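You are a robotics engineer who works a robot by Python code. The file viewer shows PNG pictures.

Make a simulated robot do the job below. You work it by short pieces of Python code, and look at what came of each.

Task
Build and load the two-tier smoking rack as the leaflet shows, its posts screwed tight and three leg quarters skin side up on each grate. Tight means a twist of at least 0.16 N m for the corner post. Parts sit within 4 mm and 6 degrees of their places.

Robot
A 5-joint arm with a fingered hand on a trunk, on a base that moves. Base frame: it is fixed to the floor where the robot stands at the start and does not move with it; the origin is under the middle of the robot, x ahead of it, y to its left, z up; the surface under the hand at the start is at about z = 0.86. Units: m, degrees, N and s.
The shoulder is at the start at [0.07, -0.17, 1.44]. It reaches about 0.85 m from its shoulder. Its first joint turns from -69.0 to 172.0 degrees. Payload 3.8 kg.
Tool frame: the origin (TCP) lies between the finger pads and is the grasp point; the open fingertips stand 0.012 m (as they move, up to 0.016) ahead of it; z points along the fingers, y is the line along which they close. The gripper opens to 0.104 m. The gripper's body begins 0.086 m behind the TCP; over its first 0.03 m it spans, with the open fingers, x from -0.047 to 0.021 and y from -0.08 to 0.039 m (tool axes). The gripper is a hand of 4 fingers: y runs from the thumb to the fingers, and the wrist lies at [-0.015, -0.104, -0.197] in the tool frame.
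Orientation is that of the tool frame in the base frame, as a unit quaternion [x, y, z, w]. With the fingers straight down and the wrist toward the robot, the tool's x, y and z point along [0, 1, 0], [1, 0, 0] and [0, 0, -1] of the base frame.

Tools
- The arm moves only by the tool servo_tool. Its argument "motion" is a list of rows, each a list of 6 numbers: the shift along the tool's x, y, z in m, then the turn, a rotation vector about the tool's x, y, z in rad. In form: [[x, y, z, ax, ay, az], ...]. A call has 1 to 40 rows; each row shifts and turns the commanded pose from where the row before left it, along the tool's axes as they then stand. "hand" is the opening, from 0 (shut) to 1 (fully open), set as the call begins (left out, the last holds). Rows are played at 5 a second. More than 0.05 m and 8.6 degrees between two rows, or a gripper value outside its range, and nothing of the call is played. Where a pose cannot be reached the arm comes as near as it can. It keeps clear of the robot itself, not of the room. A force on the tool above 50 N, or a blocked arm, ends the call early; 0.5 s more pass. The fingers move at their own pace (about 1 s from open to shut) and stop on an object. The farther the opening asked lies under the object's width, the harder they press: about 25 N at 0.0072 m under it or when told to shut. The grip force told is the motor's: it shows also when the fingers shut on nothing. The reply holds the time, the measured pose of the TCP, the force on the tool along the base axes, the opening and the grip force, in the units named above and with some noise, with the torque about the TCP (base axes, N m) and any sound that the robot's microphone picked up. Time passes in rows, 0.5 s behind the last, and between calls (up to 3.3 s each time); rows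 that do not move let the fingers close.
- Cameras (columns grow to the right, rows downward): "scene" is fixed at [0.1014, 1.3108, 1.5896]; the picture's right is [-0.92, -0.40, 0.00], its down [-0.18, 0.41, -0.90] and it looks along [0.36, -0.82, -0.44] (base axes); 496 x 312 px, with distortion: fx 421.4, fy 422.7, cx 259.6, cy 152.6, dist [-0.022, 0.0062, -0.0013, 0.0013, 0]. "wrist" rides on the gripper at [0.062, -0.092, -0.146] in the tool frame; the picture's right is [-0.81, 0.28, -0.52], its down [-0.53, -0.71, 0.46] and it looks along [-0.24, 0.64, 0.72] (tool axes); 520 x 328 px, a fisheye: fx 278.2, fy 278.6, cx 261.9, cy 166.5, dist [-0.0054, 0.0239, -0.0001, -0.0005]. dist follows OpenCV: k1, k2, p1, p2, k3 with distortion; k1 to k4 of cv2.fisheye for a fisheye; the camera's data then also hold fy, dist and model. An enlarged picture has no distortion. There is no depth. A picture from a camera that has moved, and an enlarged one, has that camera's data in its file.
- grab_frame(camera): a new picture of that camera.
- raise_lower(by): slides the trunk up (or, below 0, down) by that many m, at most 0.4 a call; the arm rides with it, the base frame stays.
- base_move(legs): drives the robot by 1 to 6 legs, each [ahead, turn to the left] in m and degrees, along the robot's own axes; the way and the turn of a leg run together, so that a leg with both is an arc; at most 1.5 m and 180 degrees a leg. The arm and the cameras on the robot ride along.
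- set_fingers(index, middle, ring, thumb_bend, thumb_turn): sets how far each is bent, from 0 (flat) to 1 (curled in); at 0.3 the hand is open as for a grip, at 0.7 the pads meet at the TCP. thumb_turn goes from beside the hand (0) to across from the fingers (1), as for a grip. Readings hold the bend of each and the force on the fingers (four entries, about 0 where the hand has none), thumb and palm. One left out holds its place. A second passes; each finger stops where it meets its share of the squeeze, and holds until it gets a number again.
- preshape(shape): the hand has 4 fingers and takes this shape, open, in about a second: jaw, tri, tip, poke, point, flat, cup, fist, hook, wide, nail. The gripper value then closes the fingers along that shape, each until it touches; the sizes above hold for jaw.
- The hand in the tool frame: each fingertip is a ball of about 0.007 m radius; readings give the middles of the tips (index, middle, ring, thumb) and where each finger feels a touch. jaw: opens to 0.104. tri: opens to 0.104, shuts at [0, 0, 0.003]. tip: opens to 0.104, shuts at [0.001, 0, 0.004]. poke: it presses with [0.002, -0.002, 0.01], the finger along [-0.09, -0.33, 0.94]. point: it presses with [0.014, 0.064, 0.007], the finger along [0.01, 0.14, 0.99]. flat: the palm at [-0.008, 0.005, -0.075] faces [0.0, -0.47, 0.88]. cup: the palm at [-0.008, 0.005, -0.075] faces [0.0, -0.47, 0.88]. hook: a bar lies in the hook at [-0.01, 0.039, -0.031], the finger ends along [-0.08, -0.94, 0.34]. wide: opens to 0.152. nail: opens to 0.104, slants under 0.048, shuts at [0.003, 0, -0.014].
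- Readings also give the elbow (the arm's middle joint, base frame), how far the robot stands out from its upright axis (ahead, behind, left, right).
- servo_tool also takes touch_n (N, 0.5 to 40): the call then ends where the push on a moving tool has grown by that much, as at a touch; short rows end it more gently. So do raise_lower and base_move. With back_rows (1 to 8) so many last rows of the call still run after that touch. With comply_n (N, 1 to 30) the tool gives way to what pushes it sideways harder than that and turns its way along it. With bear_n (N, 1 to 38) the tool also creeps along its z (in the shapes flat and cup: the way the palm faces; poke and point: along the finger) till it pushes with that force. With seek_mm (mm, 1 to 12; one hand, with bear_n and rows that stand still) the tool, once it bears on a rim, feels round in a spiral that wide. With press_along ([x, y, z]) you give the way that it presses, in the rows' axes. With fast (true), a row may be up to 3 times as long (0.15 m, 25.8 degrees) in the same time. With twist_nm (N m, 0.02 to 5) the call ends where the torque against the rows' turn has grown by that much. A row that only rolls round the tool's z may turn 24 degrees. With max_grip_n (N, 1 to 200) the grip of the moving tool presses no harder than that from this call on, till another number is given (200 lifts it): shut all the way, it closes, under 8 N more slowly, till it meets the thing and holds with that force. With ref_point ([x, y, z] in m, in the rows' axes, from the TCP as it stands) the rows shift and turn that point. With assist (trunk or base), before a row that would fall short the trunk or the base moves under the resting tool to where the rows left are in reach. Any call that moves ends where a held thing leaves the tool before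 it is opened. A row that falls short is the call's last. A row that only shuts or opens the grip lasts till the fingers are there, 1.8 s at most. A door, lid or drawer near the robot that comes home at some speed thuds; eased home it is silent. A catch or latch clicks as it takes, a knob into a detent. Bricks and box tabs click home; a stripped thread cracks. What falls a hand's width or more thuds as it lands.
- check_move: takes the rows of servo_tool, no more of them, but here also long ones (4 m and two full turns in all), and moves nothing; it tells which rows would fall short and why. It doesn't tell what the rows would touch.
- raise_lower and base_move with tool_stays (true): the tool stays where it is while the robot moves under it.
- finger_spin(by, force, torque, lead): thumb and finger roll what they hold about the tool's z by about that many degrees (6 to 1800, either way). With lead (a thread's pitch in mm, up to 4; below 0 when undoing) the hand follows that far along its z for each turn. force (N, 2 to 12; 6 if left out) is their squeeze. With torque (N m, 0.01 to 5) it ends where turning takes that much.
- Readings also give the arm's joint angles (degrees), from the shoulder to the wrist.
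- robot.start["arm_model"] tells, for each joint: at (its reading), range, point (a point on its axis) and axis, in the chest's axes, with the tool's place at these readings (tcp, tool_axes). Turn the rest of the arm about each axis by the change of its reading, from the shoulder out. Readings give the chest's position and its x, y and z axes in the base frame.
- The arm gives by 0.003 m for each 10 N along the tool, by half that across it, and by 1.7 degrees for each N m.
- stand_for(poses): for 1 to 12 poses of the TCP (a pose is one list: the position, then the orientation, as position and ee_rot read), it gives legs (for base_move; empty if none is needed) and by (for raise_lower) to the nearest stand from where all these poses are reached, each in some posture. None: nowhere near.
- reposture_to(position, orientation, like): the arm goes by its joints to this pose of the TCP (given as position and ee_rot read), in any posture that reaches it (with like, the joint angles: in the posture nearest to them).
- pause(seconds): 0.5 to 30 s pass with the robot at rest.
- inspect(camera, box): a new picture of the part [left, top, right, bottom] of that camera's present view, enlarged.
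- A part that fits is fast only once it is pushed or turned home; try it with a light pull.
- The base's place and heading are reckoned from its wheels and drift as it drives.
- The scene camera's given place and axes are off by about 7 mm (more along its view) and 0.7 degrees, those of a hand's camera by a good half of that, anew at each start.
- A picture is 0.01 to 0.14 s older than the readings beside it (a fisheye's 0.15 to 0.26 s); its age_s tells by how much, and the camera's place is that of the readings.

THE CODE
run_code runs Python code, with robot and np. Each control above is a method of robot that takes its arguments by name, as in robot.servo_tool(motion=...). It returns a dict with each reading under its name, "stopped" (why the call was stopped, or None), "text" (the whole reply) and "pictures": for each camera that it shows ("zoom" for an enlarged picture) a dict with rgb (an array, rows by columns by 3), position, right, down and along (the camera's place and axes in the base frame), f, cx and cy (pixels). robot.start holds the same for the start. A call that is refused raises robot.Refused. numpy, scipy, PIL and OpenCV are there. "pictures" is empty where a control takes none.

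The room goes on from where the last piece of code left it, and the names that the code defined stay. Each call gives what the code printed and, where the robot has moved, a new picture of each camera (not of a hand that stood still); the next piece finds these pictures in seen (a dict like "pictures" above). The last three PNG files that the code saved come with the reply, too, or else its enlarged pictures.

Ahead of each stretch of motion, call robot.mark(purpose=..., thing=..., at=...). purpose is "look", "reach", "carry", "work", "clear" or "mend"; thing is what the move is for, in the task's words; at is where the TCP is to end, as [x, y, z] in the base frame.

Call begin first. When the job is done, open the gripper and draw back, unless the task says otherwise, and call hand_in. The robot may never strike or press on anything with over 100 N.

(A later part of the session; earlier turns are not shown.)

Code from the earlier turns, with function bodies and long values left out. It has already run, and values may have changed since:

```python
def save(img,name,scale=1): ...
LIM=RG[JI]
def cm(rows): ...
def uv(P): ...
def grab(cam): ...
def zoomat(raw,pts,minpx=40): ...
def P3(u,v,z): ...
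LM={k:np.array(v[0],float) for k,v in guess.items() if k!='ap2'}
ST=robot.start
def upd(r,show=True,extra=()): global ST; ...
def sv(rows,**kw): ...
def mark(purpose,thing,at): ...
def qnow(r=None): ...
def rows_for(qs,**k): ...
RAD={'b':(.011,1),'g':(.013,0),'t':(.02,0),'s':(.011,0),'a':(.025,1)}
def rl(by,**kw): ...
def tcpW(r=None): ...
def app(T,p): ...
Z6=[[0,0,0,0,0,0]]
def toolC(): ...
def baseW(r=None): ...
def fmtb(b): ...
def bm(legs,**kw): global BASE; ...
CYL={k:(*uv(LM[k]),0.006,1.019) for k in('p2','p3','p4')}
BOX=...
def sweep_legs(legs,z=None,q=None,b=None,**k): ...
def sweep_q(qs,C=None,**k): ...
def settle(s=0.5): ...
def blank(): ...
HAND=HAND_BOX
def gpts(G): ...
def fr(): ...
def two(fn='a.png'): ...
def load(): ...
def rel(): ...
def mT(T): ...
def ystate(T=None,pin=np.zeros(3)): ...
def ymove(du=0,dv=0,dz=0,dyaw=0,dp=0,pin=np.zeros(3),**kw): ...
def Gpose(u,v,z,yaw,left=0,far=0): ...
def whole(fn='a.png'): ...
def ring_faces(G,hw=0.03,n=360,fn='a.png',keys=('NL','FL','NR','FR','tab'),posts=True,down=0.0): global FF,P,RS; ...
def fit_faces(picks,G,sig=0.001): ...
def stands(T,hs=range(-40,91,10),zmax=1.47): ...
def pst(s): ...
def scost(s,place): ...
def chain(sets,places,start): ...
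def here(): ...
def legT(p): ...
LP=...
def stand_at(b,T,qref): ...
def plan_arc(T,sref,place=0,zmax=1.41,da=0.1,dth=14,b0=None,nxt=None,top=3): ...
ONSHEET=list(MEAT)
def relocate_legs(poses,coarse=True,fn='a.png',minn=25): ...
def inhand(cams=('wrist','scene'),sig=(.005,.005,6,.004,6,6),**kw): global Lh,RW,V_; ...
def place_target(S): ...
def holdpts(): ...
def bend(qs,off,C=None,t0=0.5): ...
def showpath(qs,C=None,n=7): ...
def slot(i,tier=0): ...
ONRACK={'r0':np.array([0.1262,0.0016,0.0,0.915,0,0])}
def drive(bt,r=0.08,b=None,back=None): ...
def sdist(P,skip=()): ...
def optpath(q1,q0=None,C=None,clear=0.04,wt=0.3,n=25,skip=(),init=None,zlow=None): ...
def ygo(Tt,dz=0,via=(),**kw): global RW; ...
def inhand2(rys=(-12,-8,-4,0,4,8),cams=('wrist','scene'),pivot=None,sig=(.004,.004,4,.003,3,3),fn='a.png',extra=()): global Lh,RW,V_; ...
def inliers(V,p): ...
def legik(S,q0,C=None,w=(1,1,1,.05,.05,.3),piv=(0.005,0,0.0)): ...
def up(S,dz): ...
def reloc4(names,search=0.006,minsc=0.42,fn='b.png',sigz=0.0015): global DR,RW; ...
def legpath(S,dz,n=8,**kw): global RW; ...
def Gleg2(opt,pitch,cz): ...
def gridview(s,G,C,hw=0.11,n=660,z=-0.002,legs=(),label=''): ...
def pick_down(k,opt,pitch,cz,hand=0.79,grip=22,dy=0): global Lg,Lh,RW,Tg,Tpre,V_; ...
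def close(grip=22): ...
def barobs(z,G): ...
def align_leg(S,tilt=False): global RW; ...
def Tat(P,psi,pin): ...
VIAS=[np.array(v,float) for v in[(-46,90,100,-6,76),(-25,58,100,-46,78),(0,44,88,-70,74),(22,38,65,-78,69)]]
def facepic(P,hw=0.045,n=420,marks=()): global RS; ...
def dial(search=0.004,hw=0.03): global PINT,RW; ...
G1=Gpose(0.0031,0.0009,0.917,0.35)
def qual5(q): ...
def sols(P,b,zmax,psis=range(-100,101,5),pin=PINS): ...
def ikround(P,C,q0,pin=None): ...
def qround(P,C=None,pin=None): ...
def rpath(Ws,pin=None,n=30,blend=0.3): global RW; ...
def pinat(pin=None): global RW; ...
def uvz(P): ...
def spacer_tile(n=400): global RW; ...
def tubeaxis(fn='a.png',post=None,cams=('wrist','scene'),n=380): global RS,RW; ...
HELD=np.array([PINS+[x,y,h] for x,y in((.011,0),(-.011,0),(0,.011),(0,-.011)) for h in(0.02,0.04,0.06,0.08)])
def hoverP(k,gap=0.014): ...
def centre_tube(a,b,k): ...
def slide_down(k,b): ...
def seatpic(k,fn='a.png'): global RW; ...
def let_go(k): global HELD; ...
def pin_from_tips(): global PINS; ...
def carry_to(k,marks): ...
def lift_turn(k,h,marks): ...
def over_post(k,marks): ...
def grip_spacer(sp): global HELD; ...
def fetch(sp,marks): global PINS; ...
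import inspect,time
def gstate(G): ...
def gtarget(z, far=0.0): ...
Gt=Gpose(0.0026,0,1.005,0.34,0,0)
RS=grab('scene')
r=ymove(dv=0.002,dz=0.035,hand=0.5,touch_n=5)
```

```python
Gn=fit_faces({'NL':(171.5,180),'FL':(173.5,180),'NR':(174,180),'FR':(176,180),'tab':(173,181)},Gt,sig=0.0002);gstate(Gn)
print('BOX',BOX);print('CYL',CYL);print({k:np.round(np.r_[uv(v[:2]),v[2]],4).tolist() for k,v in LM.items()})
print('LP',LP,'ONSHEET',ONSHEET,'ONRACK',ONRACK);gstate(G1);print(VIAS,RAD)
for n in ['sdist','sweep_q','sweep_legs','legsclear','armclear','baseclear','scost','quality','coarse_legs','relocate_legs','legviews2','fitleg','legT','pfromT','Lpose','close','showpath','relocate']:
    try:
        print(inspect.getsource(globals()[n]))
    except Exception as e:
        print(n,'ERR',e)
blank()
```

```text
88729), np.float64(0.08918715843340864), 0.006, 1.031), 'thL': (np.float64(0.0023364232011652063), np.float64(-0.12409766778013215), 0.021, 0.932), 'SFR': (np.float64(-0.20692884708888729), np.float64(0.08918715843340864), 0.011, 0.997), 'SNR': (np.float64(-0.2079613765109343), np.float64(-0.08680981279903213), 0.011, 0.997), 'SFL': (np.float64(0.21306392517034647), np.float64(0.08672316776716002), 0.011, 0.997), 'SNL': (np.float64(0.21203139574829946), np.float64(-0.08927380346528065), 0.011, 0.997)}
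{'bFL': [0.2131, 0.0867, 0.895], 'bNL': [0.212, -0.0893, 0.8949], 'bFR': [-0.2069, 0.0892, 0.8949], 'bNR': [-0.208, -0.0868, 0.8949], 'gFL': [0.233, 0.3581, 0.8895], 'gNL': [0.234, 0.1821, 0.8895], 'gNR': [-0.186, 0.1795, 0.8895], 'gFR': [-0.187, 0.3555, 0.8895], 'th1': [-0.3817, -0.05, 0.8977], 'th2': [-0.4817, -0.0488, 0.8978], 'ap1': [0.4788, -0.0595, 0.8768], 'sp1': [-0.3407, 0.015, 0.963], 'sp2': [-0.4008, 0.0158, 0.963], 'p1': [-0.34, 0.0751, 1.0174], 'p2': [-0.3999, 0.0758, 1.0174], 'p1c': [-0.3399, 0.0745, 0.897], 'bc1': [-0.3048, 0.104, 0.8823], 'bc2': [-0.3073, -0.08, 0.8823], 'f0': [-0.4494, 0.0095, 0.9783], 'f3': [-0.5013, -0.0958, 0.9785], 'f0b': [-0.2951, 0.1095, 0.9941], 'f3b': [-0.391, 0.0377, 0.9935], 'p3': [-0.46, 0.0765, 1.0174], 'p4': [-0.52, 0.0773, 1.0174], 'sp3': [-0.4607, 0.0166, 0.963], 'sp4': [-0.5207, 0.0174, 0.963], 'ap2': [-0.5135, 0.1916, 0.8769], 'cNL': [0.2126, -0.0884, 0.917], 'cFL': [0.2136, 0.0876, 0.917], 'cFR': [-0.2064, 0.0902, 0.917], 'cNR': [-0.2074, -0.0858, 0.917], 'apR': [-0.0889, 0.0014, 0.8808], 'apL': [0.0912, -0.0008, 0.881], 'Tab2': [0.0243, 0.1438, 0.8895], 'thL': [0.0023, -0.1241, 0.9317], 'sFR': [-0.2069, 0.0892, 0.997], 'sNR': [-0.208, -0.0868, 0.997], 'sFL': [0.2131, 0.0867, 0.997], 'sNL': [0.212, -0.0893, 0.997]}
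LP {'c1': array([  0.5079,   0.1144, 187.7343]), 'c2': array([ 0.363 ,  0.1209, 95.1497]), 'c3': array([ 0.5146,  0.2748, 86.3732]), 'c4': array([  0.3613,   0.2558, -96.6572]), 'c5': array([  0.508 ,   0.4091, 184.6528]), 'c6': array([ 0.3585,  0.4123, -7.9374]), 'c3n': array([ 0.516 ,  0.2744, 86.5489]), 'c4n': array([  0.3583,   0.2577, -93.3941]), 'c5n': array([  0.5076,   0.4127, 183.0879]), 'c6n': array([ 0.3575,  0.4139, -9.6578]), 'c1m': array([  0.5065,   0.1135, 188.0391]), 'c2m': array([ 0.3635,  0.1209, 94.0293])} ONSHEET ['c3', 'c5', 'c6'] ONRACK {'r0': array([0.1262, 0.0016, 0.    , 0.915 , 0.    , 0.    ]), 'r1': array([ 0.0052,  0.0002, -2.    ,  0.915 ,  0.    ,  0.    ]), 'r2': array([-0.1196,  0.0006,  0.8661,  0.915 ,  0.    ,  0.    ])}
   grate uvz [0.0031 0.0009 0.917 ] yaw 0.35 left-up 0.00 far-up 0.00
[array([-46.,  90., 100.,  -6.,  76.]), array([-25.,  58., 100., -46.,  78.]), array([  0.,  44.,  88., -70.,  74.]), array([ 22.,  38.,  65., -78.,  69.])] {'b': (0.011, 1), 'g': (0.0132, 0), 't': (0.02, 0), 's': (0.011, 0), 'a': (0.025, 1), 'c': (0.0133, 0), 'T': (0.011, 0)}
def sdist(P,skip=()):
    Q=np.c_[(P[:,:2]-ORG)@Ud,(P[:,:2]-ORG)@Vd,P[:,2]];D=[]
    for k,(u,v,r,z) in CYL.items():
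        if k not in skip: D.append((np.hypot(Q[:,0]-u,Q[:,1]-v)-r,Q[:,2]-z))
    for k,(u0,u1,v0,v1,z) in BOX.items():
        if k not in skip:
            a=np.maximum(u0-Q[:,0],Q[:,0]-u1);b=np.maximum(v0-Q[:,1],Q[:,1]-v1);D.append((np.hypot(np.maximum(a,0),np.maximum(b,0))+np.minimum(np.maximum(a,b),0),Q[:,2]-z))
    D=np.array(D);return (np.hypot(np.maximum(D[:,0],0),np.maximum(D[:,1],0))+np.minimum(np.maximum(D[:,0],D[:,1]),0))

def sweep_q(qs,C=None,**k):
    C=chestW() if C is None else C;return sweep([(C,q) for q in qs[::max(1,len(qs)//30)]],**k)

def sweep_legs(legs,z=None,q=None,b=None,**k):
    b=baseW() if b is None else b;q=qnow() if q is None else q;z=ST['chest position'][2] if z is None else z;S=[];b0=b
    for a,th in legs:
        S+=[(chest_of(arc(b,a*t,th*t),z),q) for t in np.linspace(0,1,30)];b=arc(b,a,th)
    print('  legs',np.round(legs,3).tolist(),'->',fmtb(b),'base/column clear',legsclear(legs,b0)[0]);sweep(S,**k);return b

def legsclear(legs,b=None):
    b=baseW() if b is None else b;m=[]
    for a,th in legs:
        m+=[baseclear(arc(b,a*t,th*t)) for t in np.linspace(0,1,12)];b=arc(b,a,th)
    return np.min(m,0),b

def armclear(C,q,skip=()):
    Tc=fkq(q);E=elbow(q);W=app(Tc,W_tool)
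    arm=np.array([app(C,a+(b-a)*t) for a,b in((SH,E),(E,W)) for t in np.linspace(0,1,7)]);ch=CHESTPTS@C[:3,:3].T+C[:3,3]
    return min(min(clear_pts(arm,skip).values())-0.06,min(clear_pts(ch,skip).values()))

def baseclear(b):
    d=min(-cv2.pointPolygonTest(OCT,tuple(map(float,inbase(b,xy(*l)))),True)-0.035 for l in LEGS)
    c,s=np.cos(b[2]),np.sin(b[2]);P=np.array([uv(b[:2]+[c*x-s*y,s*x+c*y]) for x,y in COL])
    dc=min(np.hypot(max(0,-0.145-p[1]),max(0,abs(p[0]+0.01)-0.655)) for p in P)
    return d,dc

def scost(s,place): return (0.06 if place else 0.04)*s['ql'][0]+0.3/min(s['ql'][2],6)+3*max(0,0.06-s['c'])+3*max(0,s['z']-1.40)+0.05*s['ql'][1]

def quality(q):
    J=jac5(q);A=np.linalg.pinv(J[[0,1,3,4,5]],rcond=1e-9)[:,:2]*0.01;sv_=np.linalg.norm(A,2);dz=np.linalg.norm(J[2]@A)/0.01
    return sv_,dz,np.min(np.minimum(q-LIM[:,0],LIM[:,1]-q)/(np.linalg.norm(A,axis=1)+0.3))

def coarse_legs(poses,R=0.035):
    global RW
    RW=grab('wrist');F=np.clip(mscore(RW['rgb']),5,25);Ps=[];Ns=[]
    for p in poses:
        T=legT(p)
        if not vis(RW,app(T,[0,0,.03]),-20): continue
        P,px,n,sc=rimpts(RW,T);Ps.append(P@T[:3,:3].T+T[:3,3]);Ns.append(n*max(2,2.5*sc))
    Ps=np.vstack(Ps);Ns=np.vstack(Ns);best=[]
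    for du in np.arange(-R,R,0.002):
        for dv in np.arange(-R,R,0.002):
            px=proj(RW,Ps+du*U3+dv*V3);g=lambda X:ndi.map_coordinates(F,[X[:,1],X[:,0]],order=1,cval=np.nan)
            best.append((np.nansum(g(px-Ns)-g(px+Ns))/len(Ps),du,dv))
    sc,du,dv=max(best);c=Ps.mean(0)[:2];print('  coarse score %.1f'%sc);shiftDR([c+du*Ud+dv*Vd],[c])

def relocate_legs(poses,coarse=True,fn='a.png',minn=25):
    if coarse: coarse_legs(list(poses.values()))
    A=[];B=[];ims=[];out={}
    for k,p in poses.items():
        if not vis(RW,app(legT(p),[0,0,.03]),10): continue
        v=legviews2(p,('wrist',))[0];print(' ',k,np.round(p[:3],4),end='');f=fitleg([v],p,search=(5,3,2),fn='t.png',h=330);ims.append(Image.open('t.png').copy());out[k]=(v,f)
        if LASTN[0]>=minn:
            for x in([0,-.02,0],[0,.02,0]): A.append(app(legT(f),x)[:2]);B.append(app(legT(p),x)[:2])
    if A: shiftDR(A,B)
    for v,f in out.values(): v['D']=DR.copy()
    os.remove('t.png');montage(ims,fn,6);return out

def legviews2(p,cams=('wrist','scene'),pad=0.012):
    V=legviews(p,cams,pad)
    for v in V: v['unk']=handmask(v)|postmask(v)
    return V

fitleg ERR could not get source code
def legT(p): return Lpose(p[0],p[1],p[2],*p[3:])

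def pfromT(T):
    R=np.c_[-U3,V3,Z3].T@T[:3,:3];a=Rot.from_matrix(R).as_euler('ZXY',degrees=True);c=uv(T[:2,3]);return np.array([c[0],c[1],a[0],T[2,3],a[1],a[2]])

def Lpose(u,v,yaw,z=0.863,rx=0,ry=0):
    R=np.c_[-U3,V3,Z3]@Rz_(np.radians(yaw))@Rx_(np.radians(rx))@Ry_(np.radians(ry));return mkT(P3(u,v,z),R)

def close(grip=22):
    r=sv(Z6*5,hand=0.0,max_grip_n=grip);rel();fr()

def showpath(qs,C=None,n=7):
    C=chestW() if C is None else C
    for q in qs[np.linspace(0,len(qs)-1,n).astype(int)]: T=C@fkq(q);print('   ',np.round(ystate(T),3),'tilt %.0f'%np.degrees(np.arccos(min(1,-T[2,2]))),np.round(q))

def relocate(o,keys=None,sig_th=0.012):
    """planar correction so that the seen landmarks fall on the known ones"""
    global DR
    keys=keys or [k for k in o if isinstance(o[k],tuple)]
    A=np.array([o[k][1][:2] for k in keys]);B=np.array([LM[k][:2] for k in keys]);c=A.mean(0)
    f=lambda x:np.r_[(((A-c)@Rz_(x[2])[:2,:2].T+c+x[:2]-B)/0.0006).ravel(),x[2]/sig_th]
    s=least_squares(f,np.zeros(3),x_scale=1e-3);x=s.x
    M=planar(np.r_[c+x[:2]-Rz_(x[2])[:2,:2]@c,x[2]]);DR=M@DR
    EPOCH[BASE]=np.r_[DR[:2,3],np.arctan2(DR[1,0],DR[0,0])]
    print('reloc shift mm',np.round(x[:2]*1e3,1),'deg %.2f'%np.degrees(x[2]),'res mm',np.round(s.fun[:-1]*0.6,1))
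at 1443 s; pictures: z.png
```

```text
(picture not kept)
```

```python
gstate(Gn)
print({k:np.round(v,3).tolist() for k,v in BOX.items()});print({k:np.round(v,3).tolist() for k,v in CYL.items()})
print(len(HAND),len(HELD),HAND.min(0),HAND.max(0))
z=zoomat(RS,np.array([app(legT(LP[k]),[a,b,0.02]) for k in ONSHEET for a in(-.08,.08) for b in (-.08,.08)]));save(z['rgb'],'a.png',2)
```

```text
grate uvz [0.0034 0.0006 1.005 ] yaw 0.26 left-up -0.04 far-up -0.02
{'grates': [-0.2, 0.25, 0.13, 0.38, 0.89], 'meat': [0.29, 0.6, 0.02, 0.49, 0.922], 'leaflet': [-0.65, -0.225, 0.285, 0.45, 1.16], 'wall': [-2.0, 2.0, 0.53, 1.0, 3.0], 'tray': [-0.24, 0.24, -0.14, 0.115, 0.917], 'board': [-0.56, -0.305, -0.082, 0.106, 0.883], 'table': [-0.66, 0.64, -0.14, 0.53, 0.864], 'leg0': [0.07, 0.182, -0.07, 0.072, 0.975], 'leg1': [-0.053, 0.06, -0.07, 0.072, 0.975], 'leg2': [-0.177, -0.064, -0.07, 0.072, 0.975]}
{'th2': [-0.481, -0.049, 0.021, 0.898], 'PFL': [0.212, 0.087, 0.006, 1.031], 'PNL': [0.212, -0.089, 0.006, 1.031], 'PNR': [-0.208, -0.087, 0.006, 1.031], 'PFR': [-0.207, 0.089, 0.006, 1.031], 'thL': [0.002, -0.124, 0.021, 0.932], 'SFR': [-0.207, 0.089, 0.011, 0.997], 'SNR': [-0.208, -0.087, 0.011, 0.997], 'SFL': [0.213, 0.087, 0.011, 0.997], 'SNL': [0.212, -0.089, 0.011, 0.997]}
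364 0 [-0.047 -0.115 -0.17 ] [0.085 0.074 0.011]
at 1443 s; pictures: a.png
```

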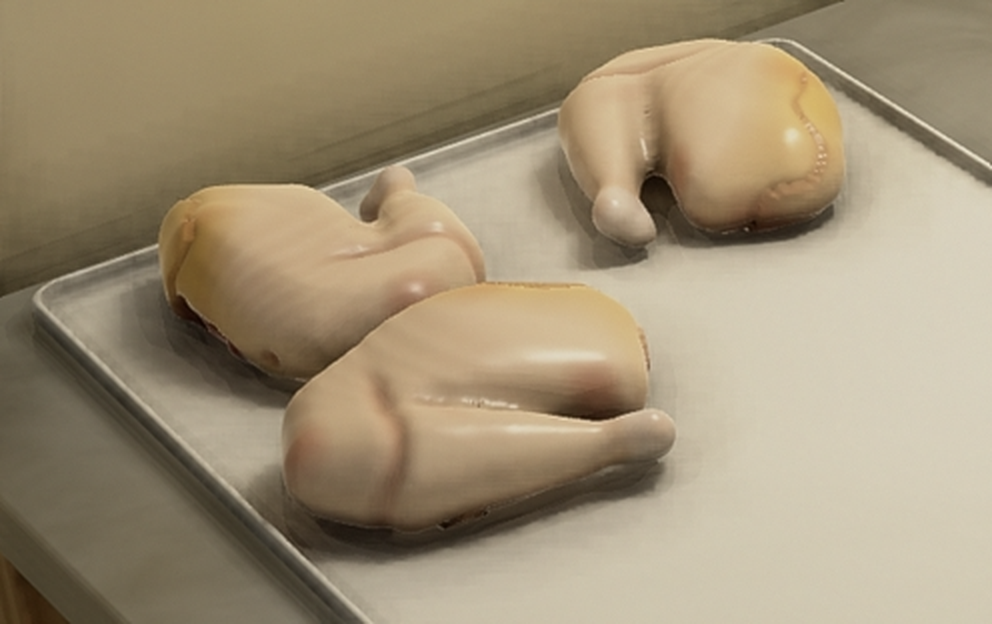

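```python
G2=Gpose(0.0033,0.0007,1.005,0.28);Pg=gpts(G2)
for k in('gFL','gNL','gNR','gFR'): LM.pop(k)
for k in('FL','NL','NR','FR'): LM['c2'+k]=Pg[k]
LM['Tab2']=Pg['tab']
BOX.pop('grates');BOX['rack']=(-0.222,0.228,-0.102,0.103,1.005);CYL['tab2']=(*uv(Pg['tab'][:2]),0.012,1.005)
BOX['meat']=(0.29,0.6,0.2,0.49,0.922)
t0=time.time()
PL={}
for opt,pitch,cz in(('a1',-4,0.016),('a2',-6,0.018)):
    for i in range(3):
        PL[opt,i]=stands(slot(i,1)@Gleg2(opt,pitch,cz),hs=range(-30,91,10),zmax=1.485)
        S=sorted(PL[opt,i],key=lambda s:scost(s,1));print(opt,i,len(S))
        for s in S[:5]: print('   ',pst(s))
print(time.time()-t0);blank()
```

```text
a1 0 1156
    base(-0.359,-0.403) h90 z1.394 q[-59, 128, 103, -16, 132] p[0.48, -0.4, -0.38] clr0.158 dq/cm 3.1 dz 0.5 room 7.8cm
    base(-0.264,-0.483) h80 z1.390 q[-55, 121, 103, -10, 117] p[0.47, -0.41, -0.37] clr0.158 dq/cm 3.1 dz 0.7 room 10.8cm
    base(-0.052,-0.560) h60 z1.399 q[-53, 114, 103, 2, 93] p[0.43, -0.39, -0.38] clr0.158 dq/cm 2.9 dz 0.8 room 14.8cm
    base(0.048,-0.566) h50 z1.400 q[-54, 114, 103, 7, 85] p[0.42, -0.38, -0.38] clr0.158 dq/cm 2.9 dz 0.9 room 12.2cm
    base(-0.293,-0.467) h80 z1.370 q[-55, 128, 103, -9, 124] p[0.49, -0.39, -0.35] clr0.158 dq/cm 3.1 dz 0.7 room 8.0cm
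a1 1 1135
    base(-0.388,-0.483) h80 z1.390 q[-55, 121, 103, -10, 117] p[0.47, -0.41, -0.37] clr0.158 dq/cm 3.1 dz 0.7 room 10.8cm
    base(-0.176,-0.559) h60 z1.399 q[-53, 114, 103, 2, 93] p[0.43, -0.39, -0.38] clr0.158 dq/cm 2.9 dz 0.8 room 14.8cm
    base(-0.076,-0.565) h50 z1.400 q[-54, 114, 103, 7, 85] p[0.42, -0.38, -0.38] clr0.158 dq/cm 2.9 dz 0.9 room 12.2cm
    base(-0.417,-0.467) h80 z1.370 q[-55, 128, 103, -9, 124] p[0.49, -0.39, -0.35] clr0.158 dq/cm 3.1 dz 0.7 room 8.0cm
    base(0.192,-0.488) h20 z1.399 q[-56, 119, 103, 22, 63] p[0.39, -0.35, -0.38] clr0.158 dq/cm 2.9 dz 1.0 room 6.7cm
a1 2 1123
    base(-0.512,-0.482) h80 z1.390 q[-55, 121, 103, -10, 117] p[0.47, -0.41, -0.37] clr0.147 dq/cm 3.1 dz 0.7 room 10.8cm
    base(-0.300,-0.559) h60 z1.399 q[-53, 114, 103, 2, 93] p[0.43, -0.39, -0.38] clr0.147 dq/cm 2.9 dz 0.8 room 14.8cm
    base(-0.200,-0.565) h50 z1.400 q[-54, 114, 103, 7, 85] p[0.42, -0.38, -0.38] clr0.147 dq/cm 2.9 dz 0.9 room 12.2cm
    base(-0.541,-0.466) h80 z1.370 q[-55, 128, 103, -9, 124] p[0.49, -0.39, -0.35] clr0.147 dq/cm 3.1 dz 0.7 room 8.0cm
    base(0.068,-0.488) h20 z1.399 q[-56, 119, 103, 22, 63] p[0.39, -0.35, -0.38] clr0.147 dq/cm 2.9 dz 1.0 room 6.7cm
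a2 0 504
    base(0.895,-0.308) h10 z1.045 q[78, 83, 43, -103, 23] p[0.18, -0.82, -0.02] clr0.092 dq/cm 4.9 dz 1.5 room 3.3cm
    base(0.882,-0.347) h10 z1.057 q[76, 79, 43, -102, 27] p[0.22, -0.81, -0.04] clr0.091 dq/cm 5.0 dz 1.5 room 3.3cm
    base(0.842,-0.404) h20 z1.043 q[75, 86, 43, -105, 30] p[0.14, -0.82, -0.02] clr0.084 dq/cm 4.8 dz 1.5 room 2.8cm
    base(0.830,-0.431) h20 z1.052 q[74, 84, 43, -104, 33] p[0.17, -0.82, -0.03] clr0.083 dq/cm 4.9 dz 1.5 room 2.8cm
    base(0.884,-0.296) h-10 z1.073 q[73, 59, 55, -108, 29] p[0.43, -0.7, -0.05] clr0.075 dq/cm 4.4 dz 1.4 room 2.0cm
a2 1 455
    base(0.643,-0.535) h20 z1.109 q[67, 72, 43, -103, 46] p[0.29, -0.79, -0.09] clr0.054 dq/cm 5.7 dz 2.0 room 2.7cm
    base(0.588,-0.580) h30 z1.084 q[67, 79, 43, -107, 48] p[0.21, -0.8, -0.06] clr0.053 dq/cm 5.3 dz 1.8 room 2.0cm
    base(0.660,-0.511) h20 z1.093 q[69, 75, 43, -104, 43] p[0.26, -0.8, -0.07] clr0.043 dq/cm 5.5 dz 1.9 room 2.8cm
    base(0.705,-0.463) h10 z1.118 q[69, 68, 43, -100, 41] p[0.34, -0.78, -0.1] clr0.048 dq/cm 5.9 dz 2.1 room 3.3cm
    base(0.692,-0.483) h10 z1.134 q[67, 65, 43, -99, 43] p[0.36, -0.77, -0.11] clr0.057 dq/cm 6.3 dz 2.3 room 3.3cm
a2 2 441
    base(0.536,-0.510) h20 z1.093 q[69, 75, 43, -104, 43] p[0.26, -0.8, -0.07] clr0.061 dq/cm 5.5 dz 1.9 room 2.8cm
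    base(0.489,-0.548) h30 z1.064 q[69, 83, 43, -107, 44] p[0.17, -0.81, -0.04] clr0.054 dq/cm 5.1 dz 1.6 room 2.1cm
    base(0.581,-0.462) h10 z1.118 q[69, 68, 43, -100, 41] p[0.34, -0.78, -0.1] clr0.063 dq/cm 5.9 dz 2.1 room 3.3cm
    base(0.519,-0.534) h20 z1.109 q[67, 72, 43, -103, 46] p[0.29, -0.79, -0.09] clr0.071 dq/cm 5.7 dz 2.0 room 2.7cm
    base(0.464,-0.580) h30 z1.084 q[67, 79, 43, -107, 48] p[0.21, -0.8, -0.06] clr0.067 dq/cm 5.3 dz 1.8 room 2.0cm
31.12789297103882
at 1443 s; pictures: z.png
```

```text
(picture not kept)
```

```python
t0=time.time()
PK={}
for k,opt,pitch,cz in(('c6','a1',-4,0.016),('c5','a2',-6,0.018),('c3','a2',-6,0.018)):
    PK[k]=stands(legT(LP[k])@Gleg2(opt,pitch,cz),hs=range(-30,91,10),zmax=1.40);print(k,len(PK[k]))
lo=lambda S,z:[s for s in S if s['z']<z]
CH=chain([PK['c6'],lo(PL['a1',0],1.42),PK['c5'],PL['a2',1],PK['c3'],PL['a2',2]],[0,1,0,1,0,1],here())
for s in CH: print(pst(s))
print(time.time()-t0,fmtb(baseW()));blank()
```

```text
c6 104
c5 43
c3 733
cost 7.817104847232086
base(0.253,-0.264) h60 z1.260 q[-55, 107, 79, 21, 93] p[0.43, -0.53, -0.38] clr0.066 dq/cm 3.3 dz 1.0 room 18.6cm
base(0.083,-0.455) h40 z1.372 q[-51, 121, 127, -10, 84] p[0.37, -0.26, -0.35] clr0.158 dq/cm 4.1 dz 1.2 room 7.0cm
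base(0.311,-0.294) h60 z1.133 q[-51, 125, 67, 42, 99] p[0.52, -0.5, -0.25] clr0.050 dq/cm 5.1 dz 2.0 room 11.3cm
base(0.399,-0.717) h40 z1.155 q[59, 70, 43, -109, 69] p[0.3, -0.77, -0.13] clr0.109 dq/cm 6.8 dz 2.6 room 1.2cm
base(0.504,-0.557) h40 z1.029 q[74, 33, 43, -89, 17] p[0.65, -0.53, -0.15] clr0.053 dq/cm 7.3 dz 3.0 room 4.5cm
base(0.489,-0.548) h30 z1.064 q[69, 83, 43, -107, 44] p[0.17, -0.81, -0.04] clr0.054 dq/cm 5.1 dz 1.6 room 2.1cm
8.699922800064087 uv [ 0.1578 -0.4072] head_t 0.0
at 1443 s; pictures: z.png
```

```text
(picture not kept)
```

```python
for key in(('a2',1),('a2',2)):
    print(key)
    for h in range(-30,51,10):
        S=sorted([s for s in PL[key] if s['h']==h],key=lambda s:scost(s,1))
        for s in S[:3]: print('   ',pst(s))
print('c5')
for s in sorted(PK['c5'],key=lambda s:scost(s,0))[:8]: print('   ',pst(s))
print(LIM);blank()
```

```text
('a2', 1)
    base(0.708,-0.413) h-10 z1.205 q[59, 46, 55, -100, 45] p[0.54, -0.63, -0.18] clr0.063 dq/cm 7.1 dz 3.3 room 2.8cm
    base(0.724,-0.389) h-10 z1.463 q[50, 40, 19, -57, 54] p[0.52, -0.65, -0.44] clr0.163 dq/cm 5.6 dz 2.7 room 4.1cm
    base(0.698,-0.413) h-10 z1.457 q[45, 38, 31, -65, 58] p[0.53, -0.62, -0.44] clr0.163 dq/cm 6.1 dz 3.0 room 6.5cm
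    base(0.745,-0.406) h0 z1.140 q[69, 61, 43, -97, 38] p[0.41, -0.75, -0.12] clr0.053 dq/cm 6.4 dz 2.4 room 3.7cm
    base(0.683,-0.451) h0 z1.139 q[64, 55, 55, -106, 44] p[0.46, -0.69, -0.12] clr0.041 dq/cm 5.2 dz 2.0 room 2.1cm
    base(0.663,-0.481) h0 z1.179 q[60, 52, 55, -104, 49] p[0.49, -0.67, -0.16] clr0.063 dq/cm 6.1 dz 2.6 room 2.3cm
    base(0.705,-0.463) h10 z1.118 q[69, 68, 43, -100, 41] p[0.34, -0.78, -0.1] clr0.048 dq/cm 5.9 dz 2.1 room 3.3cm
    base(0.692,-0.483) h10 z1.134 q[67, 65, 43, -99, 43] p[0.36, -0.77, -0.11] clr0.057 dq/cm 6.3 dz 2.3 room 3.3cm
    base(0.729,-0.419) h10 z1.090 q[72, 72, 43, -101, 35] p[0.29, -0.79, -0.07] clr0.032 dq/cm 5.4 dz 1.8 room 3.3cm
    base(0.643,-0.535) h20 z1.109 q[67, 72, 43, -103, 46] p[0.29, -0.79, -0.09] clr0.054 dq/cm 5.7 dz 2.0 room 2.7cm
    base(0.660,-0.511) h20 z1.093 q[69, 75, 43, -104, 43] p[0.26, -0.8, -0.07] clr0.043 dq/cm 5.5 dz 1.9 room 2.8cm
    base(0.684,-0.473) h20 z1.071 q[71, 79, 43, -104, 38] p[0.22, -0.81, -0.05] clr0.029 dq/cm 5.2 dz 1.7 room 2.8cm
    base(0.588,-0.580) h30 z1.084 q[67, 79, 43, -107, 48] p[0.21, -0.8, -0.06] clr0.053 dq/cm 5.3 dz 1.8 room 2.0cm
    base(0.613,-0.548) h30 z1.064 q[69, 83, 43, -107, 44] p[0.17, -0.81, -0.04] clr0.038 dq/cm 5.1 dz 1.6 room 2.1cm
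    base(0.549,-0.622) h30 z1.117 q[64, 74, 43, -106, 55] p[0.27, -0.79, -0.1] clr0.076 dq/cm 5.9 dz 2.1 room 2.0cm
    base(0.561,-0.623) h40 z1.106 q[66, 86, 31, -99, 51] p[0.12, -0.84, -0.08] clr0.081 dq/cm 7.3 dz 2.6 room 3.1cm
    base(0.519,-0.664) h40 z1.136 q[64, 81, 31, -98, 57] p[0.18, -0.83, -0.11] clr0.097 dq/cm 8.2 dz 3.1 room 2.8cm
    base(0.420,-0.705) h40 z1.137 q[60, 72, 43, -110, 66] p[0.27, -0.78, -0.12] clr0.102 dq/cm 6.3 dz 2.4 room 1.2cm
    base(0.442,-0.702) h50 z1.111 q[63, 86, 31, -103, 61] p[0.11, -0.83, -0.09] clr0.098 dq/cm 7.4 dz 2.7 room 2.3cm
    base(0.124,-0.753) h50 z1.475 q[45, 44, 19, -82, 106] p[0.39, -0.66, -0.45] clr0.163 dq/cm 6.1 dz 2.6 room 4.0cm
    base(0.126,-0.754) h50 z1.473 q[45, 45, 19, -82, 105] p[0.39, -0.67, -0.45] clr0.163 dq/cm 6.1 dz 2.7 room 4.0cm
('a2', 2)
    base(0.584,-0.412) h-10 z1.205 q[59, 46, 55, -100, 45] p[0.54, -0.63, -0.18] clr0.081 dq/cm 7.1 dz 3.3 room 2.8cm
    base(0.574,-0.412) h-10 z1.457 q[45, 38, 31, -65, 58] p[0.53, -0.62, -0.44] clr0.163 dq/cm 6.1 dz 3.0 room 6.5cm
    base(0.532,-0.428) h-10 z1.205 q[54, 43, 67, -108, 50] p[0.54, -0.57, -0.18] clr0.066 dq/cm 6.2 dz 3.1 room 1.4cm
    base(0.559,-0.450) h0 z1.139 q[64, 55, 55, -106, 44] p[0.46, -0.69, -0.12] clr0.057 dq/cm 5.2 dz 2.0 room 2.1cm
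    base(0.621,-0.405) h0 z1.140 q[69, 61, 43, -97, 38] p[0.41, -0.75, -0.12] clr0.061 dq/cm 6.4 dz 2.4 room 3.7cm
    base(0.575,-0.423) h0 z1.110 q[67, 59, 55, -108, 40] p[0.43, -0.7, -0.09] clr0.039 dq/cm 4.8 dz 1.7 room 1.9cm
    base(0.581,-0.462) h10 z1.118 q[69, 68, 43, -100, 41] p[0.34, -0.78, -0.1] clr0.063 dq/cm 5.9 dz 2.1 room 3.3cm
    base(0.605,-0.418) h10 z1.090 q[72, 72, 43, -101, 35] p[0.29, -0.79, -0.07] clr0.039 dq/cm 5.4 dz 1.8 room 3.3cm
    base(0.568,-0.483) h10 z1.134 q[67, 65, 43, -99, 43] p[0.36, -0.77, -0.11] clr0.075 dq/cm 6.3 dz 2.3 room 3.3cm
    base(0.536,-0.510) h20 z1.093 q[69, 75, 43, -104, 43] p[0.26, -0.8, -0.07] clr0.061 dq/cm 5.5 dz 1.9 room 2.8cm
    base(0.519,-0.534) h20 z1.109 q[67, 72, 43, -103, 46] p[0.29, -0.79, -0.09] clr0.071 dq/cm 5.7 dz 2.0 room 2.7cm
    base(0.560,-0.472) h20 z1.071 q[71, 79, 43, -104, 38] p[0.22, -0.81, -0.05] clr0.040 dq/cm 5.2 dz 1.7 room 2.8cm
    base(0.489,-0.548) h30 z1.064 q[69, 83, 43, -107, 44] p[0.17, -0.81, -0.04] clr0.054 dq/cm 5.1 dz 1.6 room 2.1cm
    base(0.464,-0.580) h30 z1.084 q[67, 79, 43, -107, 48] p[0.21, -0.8, -0.06] clr0.067 dq/cm 5.3 dz 1.8 room 2.0cm
    base(0.508,-0.520) h30 z1.051 q[70, 86, 43, -107, 41] p[0.14, -0.81, -0.03] clr0.042 dq/cm 4.9 dz 1.5 room 2.1cm
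    base(0.437,-0.623) h40 z1.106 q[66, 86, 31, -99, 51] p[0.12, -0.84, -0.08] clr0.099 dq/cm 7.3 dz 2.6 room 3.1cm
    base(0.395,-0.663) h40 z1.136 q[64, 81, 31, -98, 57] p[0.18, -0.83, -0.11] clr0.109 dq/cm 8.2 dz 3.1 room 2.8cm
    base(0.296,-0.704) h40 z1.137 q[60, 72, 43, -110, 66] p[0.27, -0.78, -0.12] clr0.089 dq/cm 6.3 dz 2.4 room 1.2cm
    base(0.318,-0.701) h50 z1.111 q[63, 86, 31, -103, 61] p[0.11, -0.83, -0.09] clr0.101 dq/cm 7.4 dz 2.7 room 2.3cm
    base(0.000,-0.752) h50 z1.475 q[45, 44, 19, -82, 106] p[0.39, -0.66, -0.45] clr0.163 dq/cm 6.1 dz 2.6 room 4.0cm
    base(0.002,-0.753) h50 z1.473 q[45, 45, 19, -82, 105] p[0.39, -0.67, -0.45] clr0.163 dq/cm 6.1 dz 2.7 room 4.0cm
c5
    base(0.284,-0.282) h70 z1.218 q[-56, 113, 67, 35, 94] p[0.45, -0.57, -0.34] clr0.050 dq/cm 4.0 dz 1.3 room 15.6cm
    base(0.272,-0.281) h70 z1.209 q[-56, 114, 67, 35, 96] p[0.46, -0.56, -0.33] clr0.050 dq/cm 4.1 dz 1.4 room 15.9cm
    base(0.276,-0.305) h80 z1.247 q[-58, 100, 55, 41, 90] p[0.36, -0.66, -0.37] clr0.050 dq/cm 4.3 dz 1.4 room 16.3cm
    base(0.288,-0.315) h90 z1.279 q[-59, 86, 43, 48, 85] p[0.23, -0.72, -0.4] clr0.050 dq/cm 4.6 dz 1.5 room 11.8cm
    base(0.220,-0.300) h80 z1.211 q[-58, 107, 55, 41, 97] p[0.41, -0.64, -0.33] clr0.050 dq/cm 4.7 dz 1.6 room 15.1cm
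    base(0.229,-0.315) h90 z1.244 q[-59, 93, 43, 48, 92] p[0.28, -0.72, -0.36] clr0.050 dq/cm 5.1 dz 1.8 room 10.8cm
    base(0.303,-0.324) h70 z1.179 q[-56, 113, 55, 47, 94] p[0.45, -0.61, -0.3] clr0.050 dq/cm 5.2 dz 1.9 room 14.0cm
    base(0.165,-0.286) h80 z1.175 q[-57, 114, 55, 42, 104] p[0.46, -0.62, -0.29] clr0.050 dq/cm 5.3 dz 1.9 room 13.7cm
[[ -66.  170.]
 [ -23.  147.]
 [   2.  144.]
 [-115.  115.]
 [-172.  172.]]
at 1443 s; pictures: z.png
```

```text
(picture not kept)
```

```python
Tg=legT(LP['c6'])@Gleg2('a1',-4,0.016)
for s in sorted(PK['c6'],key=lambda s:scost(s,0))[:8]: print('   ',pst(s))
O=plan_arc(Tg,CH[0],nxt=CH[1],top=5)
for s in O[:2]: sweep_legs(s['legs'],z=1.485)
blank()
```

```text
base(0.253,-0.264) h60 z1.260 q[-55, 107, 79, 21, 93] p[0.43, -0.53, -0.38] clr0.066 dq/cm 3.3 dz 1.0 room 18.6cm
    base(0.256,-0.286) h70 z1.302 q[-57, 93, 67, 27, 87] p[0.33, -0.62, -0.42] clr0.066 dq/cm 3.4 dz 1.0 room 22.7cm
    base(0.263,-0.293) h80 z1.341 q[-57, 79, 55, 33, 82] p[0.21, -0.68, -0.46] clr0.066 dq/cm 3.5 dz 1.0 room 19.5cm
    base(0.207,-0.297) h70 z1.269 q[-57, 100, 67, 27, 94] p[0.38, -0.61, -0.39] clr0.066 dq/cm 3.6 dz 1.1 room 23.5cm
    base(0.329,-0.297) h60 z1.268 q[-56, 100, 67, 32, 86] p[0.38, -0.6, -0.39] clr0.066 dq/cm 3.6 dz 1.1 room 17.7cm
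    base(0.317,-0.301) h60 z1.259 q[-56, 102, 67, 32, 88] p[0.39, -0.6, -0.38] clr0.066 dq/cm 3.7 dz 1.1 room 18.1cm
    base(0.213,-0.310) h80 z1.306 q[-57, 86, 55, 33, 89] p[0.27, -0.68, -0.43] clr0.066 dq/cm 3.8 dz 1.2 room 18.5cm
    base(0.091,-0.290) h90 z1.307 q[-57, 86, 55, 28, 97] p[0.27, -0.7, -0.43] clr0.066 dq/cm 3.8 dz 1.2 room 18.1cm
   [[0.121, 59.977]] base(0.216,-0.307) h59 z1.195 q[-54, 115, 70, 31, 101] p[0.48, -0.55, -0.32] clr0.061 dq/cm 4.1 dz 1.4 room 17.3cm cost 0.86
   [[0.096, 59.977]] base(0.204,-0.328) h59 z1.158 q[-53, 118, 63, 37, 104] p[0.5, -0.56, -0.28] clr0.063 dq/cm 4.8 dz 1.8 room 15.2cm cost 0.87
   [[0.096, 62.777]] base(0.206,-0.329) h62 z1.183 q[-54, 114, 62, 36, 102] p[0.47, -0.59, -0.3] clr0.066 dq/cm 4.6 dz 1.6 room 17.7cm cost 0.88
   [[0.096, 65.577]] base(0.207,-0.331) h65 z1.203 q[-55, 109, 61, 36, 100] p[0.44, -0.61, -0.32] clr0.066 dq/cm 4.4 dz 1.5 room 17.7cm cost 0.89
   [[0.096, 68.377]] base(0.209,-0.332) h68 z1.221 q[-56, 105, 59, 36, 98] p[0.41, -0.64, -0.34] clr0.066 dq/cm 4.3 dz 1.5 room 17.4cm cost 0.90
  legs [[0.121, 59.977]] -> uv [ 0.2158 -0.3069] head_t 60.0 base/column clear [0.1314 0.073 ]
  clearance [('hand', 'PFL', 0.034), ('hand', 'rack', 0.059), ('hand', 'SFL', 0.068), ('arm', 'PNL', 0.073)]
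  legs [[0.096, 59.977]] -> uv [ 0.2038 -0.3276] head_t 60.0 base/column clear [0.1521 0.0936]
  clearance [('hand', 'PFL', 0.034), ('hand', 'rack', 0.059), ('hand', 'SFL', 0.068), ('hand', 'tab2', 0.076)]
at 1443 s; pictures: z.png
```

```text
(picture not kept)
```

```python
legs=[[0.12,65]];b=sweep_legs(legs,z=1.485);s=stand_at(b,Tg,CH[0]['q']);print(pst(s))
mark('reach','leg quarter',Tg[:3,3])
rl(1.485-ST['chest position'][2]);r=bm(legs);print(r['stopped'])
upd(robot.preshape(shape='wide'));settle()
RW=grab('wrist');print(ystate(toolC()));blank()
```

```text
legs [[0.12, 65.0]] -> uv [ 0.2189 -0.3114] head_t 65.0 base/column clear [0.1279 0.0703]
  clearance [('hand', 'PFL', 0.034), ('hand', 'rack', 0.059), ('hand', 'SFL', 0.068), ('arm', 'PNL', 0.07)]
base(0.219,-0.311) h65 z1.230 q[-56, 107, 66, 31, 97] p[0.43, -0.6, -0.35] clr0.066 dq/cm 3.9 dz 1.3 room 21.4cm
t1443.9 uvz [-0.0007 -0.0006  1.0776] psi_t 0.5 tilt 1.8 F [0.4, -0.6, 0.1] Tq [0.06, -0.01, -0.03] w 0.0528 gf 0.0 chz 1.4862 q [-7.5, 0.9, 131.2, -88.1, -0.4] base [0.2082, 0.3861, -26.1]  
t1447.2 uvz [0.5046 0.0182 1.0788] psi_t 62.9 tilt 1.7 F [0.5, 0.0, -0.8] Tq [-0.03, 0.01, 0.03] w 0.0528 gf 0.1 chz 1.4861 q [-7.5, 0.9, 131.4, -88.3, -0.4] base [0.3182, 0.394, 36.7]  
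uv [ 0.218  -0.3129] head_t 62.5
None
t1448.1 uvz [0.505  0.0183 1.0786] psi_t 62.8 tilt 2.0 F [-0.2, -0.1, -0.1] Tq [-0.01, 0.04, 0.0] w 0.1471 gf 0.0 chz 1.4861 q [-7.5, 0.9, 131.4, -88.3, -0.4] base [0.3182, 0.394, 36.6]  
[ 0.5047  0.0182  1.0784 62.9618 -1.4261]
at 1449 s; pictures: scene, wrist, z.png
```

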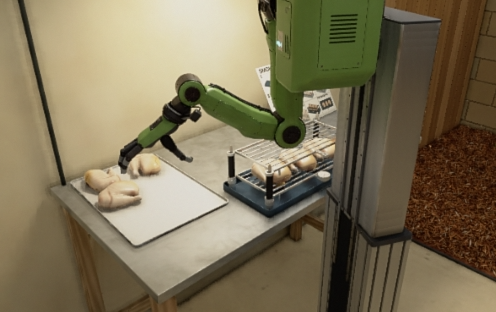

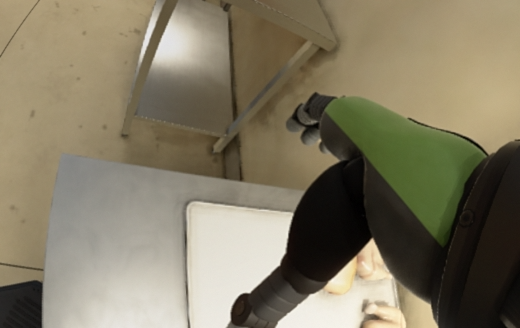

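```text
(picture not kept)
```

```python
s=stand_at(baseW(),Tg,CH[0]['q']);print(pst(s))
t0=time.time(); qs=optpath(s['q']); print(time.time()-t0); showpath(qs,n=9); sweep_q(qs); rows=rows_for(qs); print(len(rows)); cm(rows); blank()
```

```text
base(0.219,-0.313) h62 z1.210 q[-55, 111, 67, 32, 99] p[0.46, -0.58, -0.33] clr0.066 dq/cm 4.1 dz 1.4 room 19.7cm
9.397039651870728
    [ 0.505  0.017  1.079 62.896 -1.41 ] tilt 2 [ -8.   1. 131. -88.  -0.]
    [ 0.473  0.069  1.054 53.67   3.082] tilt 4 [-14.  13. 129. -76.  15.]
    [ 0.441  0.119  1.04  49.395  8.348] tilt 9 [-21.  26. 125. -63.  31.]
    [ 0.41   0.168  1.033 50.427 12.596] tilt 13 [-27.  40. 120. -49.  45.]
    [ 0.386  0.216  1.037 55.83  14.45 ] tilt 15 [-34.  56. 114. -33.  58.]
    [ 0.371  0.263  1.051 63.381 13.369] tilt 14 [-39.  72. 105. -17.  69.]
    [ 0.362  0.311  1.075 70.352  9.564] tilt 10 [-44.  86.  95.  -1.  80.]
    [ 0.356  0.36   1.107 74.803  3.8  ] tilt 4 [-49.  99.  83.  14.  89.]
    [ 0.357  0.41   1.155 77.063 -4.002] tilt 4 [-55. 111.  67.  32.  99.]
  clearance [('hand', 'wall', 0.056), ('arm', 'wall', 0.063), ('arm', 'PNL', 0.073), ('hand', 'meat', 0.087)]
18
at 1449 s; pictures: scene, wrist, z.png
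```

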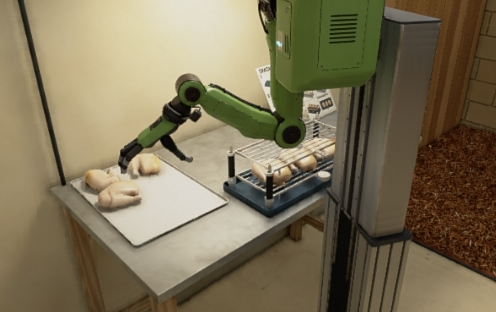

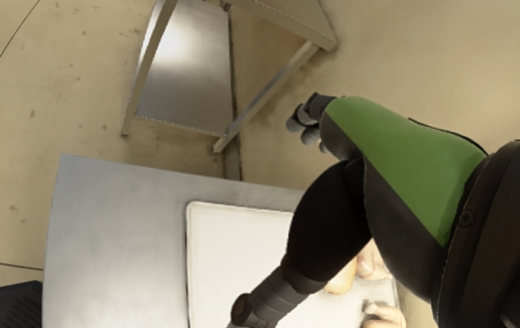

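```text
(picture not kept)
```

```python
print(cm(rows))
r=sv(rows,hand=0.8);print(r['stopped'],np.round(qnow()-s['q'],1))
r=rl(Tg[2,3]+0.11-tcpW()[2,3]);settle()
o=relocate_legs({k:LP[k] for k in ONSHEET})
```

```text
every row is in reach
fingertips at the last pose, as now bent (base frame): [[1.077, 0.27, 1.162], [1.091, 0.26, 1.16], [1.105, 0.25, 1.164], [0.977, 0.137, 1.174]]
t1453.2 uvz [0.3571 0.4118 1.1542] psi_t 77.1 tilt 4.1 F [0.5, -0.2, 0.0] Tq [0.02, -0.02, -0.05] w 0.1219 gf 0.1 chz 1.4851 q [-54.8, 111.3, 66.7, 31.9, 99.4] base [0.3182, 0.394, 36.6]  
    {"joints allow a turn about the tool's z of": [0.0, 0.0]}
None [-0.   0.  -0.2  0.3  0.2]
t1455.7 uvz [0.3559 0.4115 0.9898] psi_t 76.9 tilt 4.0 F [0.1, 0.5, 0.5] Tq [-0.01, -0.02, -0.02] w 0.1219 gf 0.0 chz 1.3218 q [-54.8, 111.4, 66.7, 31.8, 99.4] base [0.3182, 0.394, 36.6]  
  coarse score 7.9
  shift uv mm [11. -1.] deg 0.00 res mm [ 0. -0.]
  c3 [ 0.5146  0.2748 86.3732]  leg u 0.5166 v 0.2768 yaw 85.0 z 0.8630 rx -0.0 ry -0.0 n [108] med 0.46 mm
  c5 [  0.508    0.4091 184.6528]  leg u 0.5062 v 0.4156 yaw 180.7 z 0.8630 rx 0.0 ry -0.0 n [61] med 0.64 mm
  c6 [ 0.3585  0.4123 -7.9374]  leg u 0.3566 v 0.4117 yaw -8.6 z 0.8630 rx -0.0 ry 0.0 n [90] med 0.41 mm
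  shift uv mm [ 0.5 -2.5] deg 1.76 res mm [-2.   0.6 -2.2  0.7  2.2 -1.6  2.7 -0.2 -0.2 -0.3  0.2  0.3]
at 1456 s; pictures: scene, wrist, a.png
```

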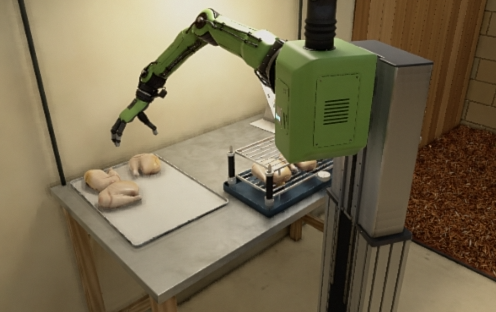

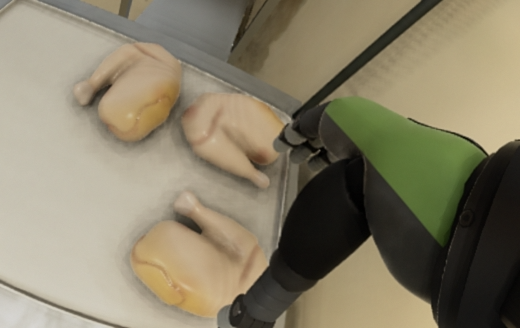

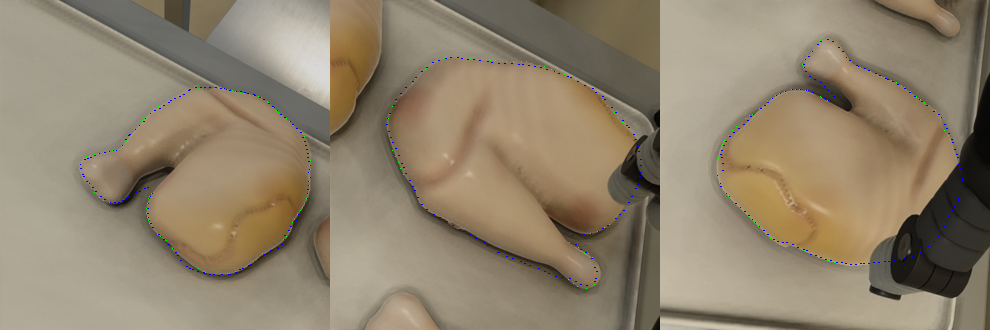

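```python
pick_down('c6','a1',-4.5,0.016)
RS=grab('scene');RW=grab('wrist');f=inhand2(rys=(-8,-4,0,4,8))
```

```text
leg u 0.3584 v 0.4124 yaw -6.8 z 0.8630 rx -0.0 ry 0.0 n [89] med 0.33 mm
  shift mm [-14.1   0.4] dz -0.0126 q [-55.7 109.9  67.   30.6  98.7]
  clearance [('hand', 'meat', 0.039), ('hand', 'wall', 0.055), ('arm', 'wall', 0.062), ('hand', 'table', 0.097)]
t1457.3 uvz [0.3562 0.4105 0.9773] psi_t 77.8 tilt 4.3 F [0.0, -1.3, 0.1] Tq [-0.03, 0.01, 0.01] w 0.1192 gf 0.0 chz 1.3218 q [-55.5, 109.8, 67.3, 30.1, 98.3] base [0.3182, 0.394, 36.6]  
    {"joints allow a turn about the tool's z of": [0.0, 0.0]}
  to go uvz mm [  0.9   0.6 -98. ] rot(u,v,z) [ 0.4 -0.  -0.3]
t1458.5 uvz [0.3557 0.4112 0.9245] psi_t 77.8 tilt 4.4 F [-0.8, 0.5, 0.4] Tq [-0.03, -0.02, 0.01] w 0.1192 gf 0.1 chz 1.2684 q [-55.6, 109.8, 67.1, 30.4, 98.4] base [0.3182, 0.394, 36.6]  
t1461.9 uvz [0.355  0.4114 0.8793] psi_t 77.8 tilt 4.4 F [-0.2, -0.3, 0.0] Tq [-0.01, 0.02, 0.0] w 0.1192 gf 0.1 chz 1.2238 q [-55.6, 109.8, 67.1, 30.4, 98.5] base [0.3182, 0.394, 36.6]  
  to go uvz mm [ 1.3 -0.5 -0.6] rot(u,v,z) [ 0.2  0.1 -0.2]
   Fu 0.6 Fv -0.1 Fz 0.1 [0.1, 0.0, 0.0, 0.1, 0.0, 0.0] None [[0.0055, 0.0657, -0.0016], [0.0, -0.0677, -0.002]]
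t1464.9 uvz [0.3559 0.4114 0.8808] psi_t 77.8 tilt 4.5 F [1.2, -0.9, 4.1] Tq [-0.03, 0.11, 0.05] w 0.0903 gf 22.3 chz 1.2227 q [-55.6, 109.9, 66.9, 30.7, 98.5] base [0.3182, 0.394, 36.6]  
    {'mean force': [0.28, 0.3, 2.14], 'touch': [[0.006, 0.0459, -0.0096], [-0.0107, 0.045, 0.0028], [-0.0271, 0.0451, -0.0011], [-0.0003, -0.0545, -0.0018]], "joints allow a turn about the tool's z of": [0.0, 0.0]}
   Fu 0.4 Fv 0.1 Fz 2.1 [13.4, 12.6, 3.6, 0.1, 27.6, 0.0] [[0.006, 0.0459, -0.0096], [-0.0107, 0.045, 0.0028], [-0.0271, 0.0451, -0.0011], [-0.0003, -0.0545, -0.0018]] [[0.0049, 0.0537, 0.0036], [-0.0002, -0.0609, 0.0007]]
   bend [0.35, 0.38, 0.38, 0.34, 0.97] ff [13.4, 12.6, 3.6, 0.1, 27.6, 0.0] 
   tips [[0.0049, 0.0537, 0.0036], [-0.0109, 0.0488, 0.0042], [-0.0279, 0.0491, 0.0014], [-0.0002, -0.0609, 0.0007]] 
   touch [[0.006, 0.0459, -0.0096], [-0.0107, 0.045, 0.0028], [-0.0271, 0.0451, -0.0011], [-0.0003, -0.0545, -0.0018]]
   [(85, np.float64(-0.3)), (85, np.float64(-0.5)), (93, np.float64(-0.1)), (82, np.float64(0.3)), (86, np.float64(0.0))]
  leg u 0.3571 v 0.4143 yaw -9.8 z 0.8615 rx 0.2 ry -0.1 n [57, 25] med 0.44 mm
at 1465 s; pictures: scene, wrist, a.png
```

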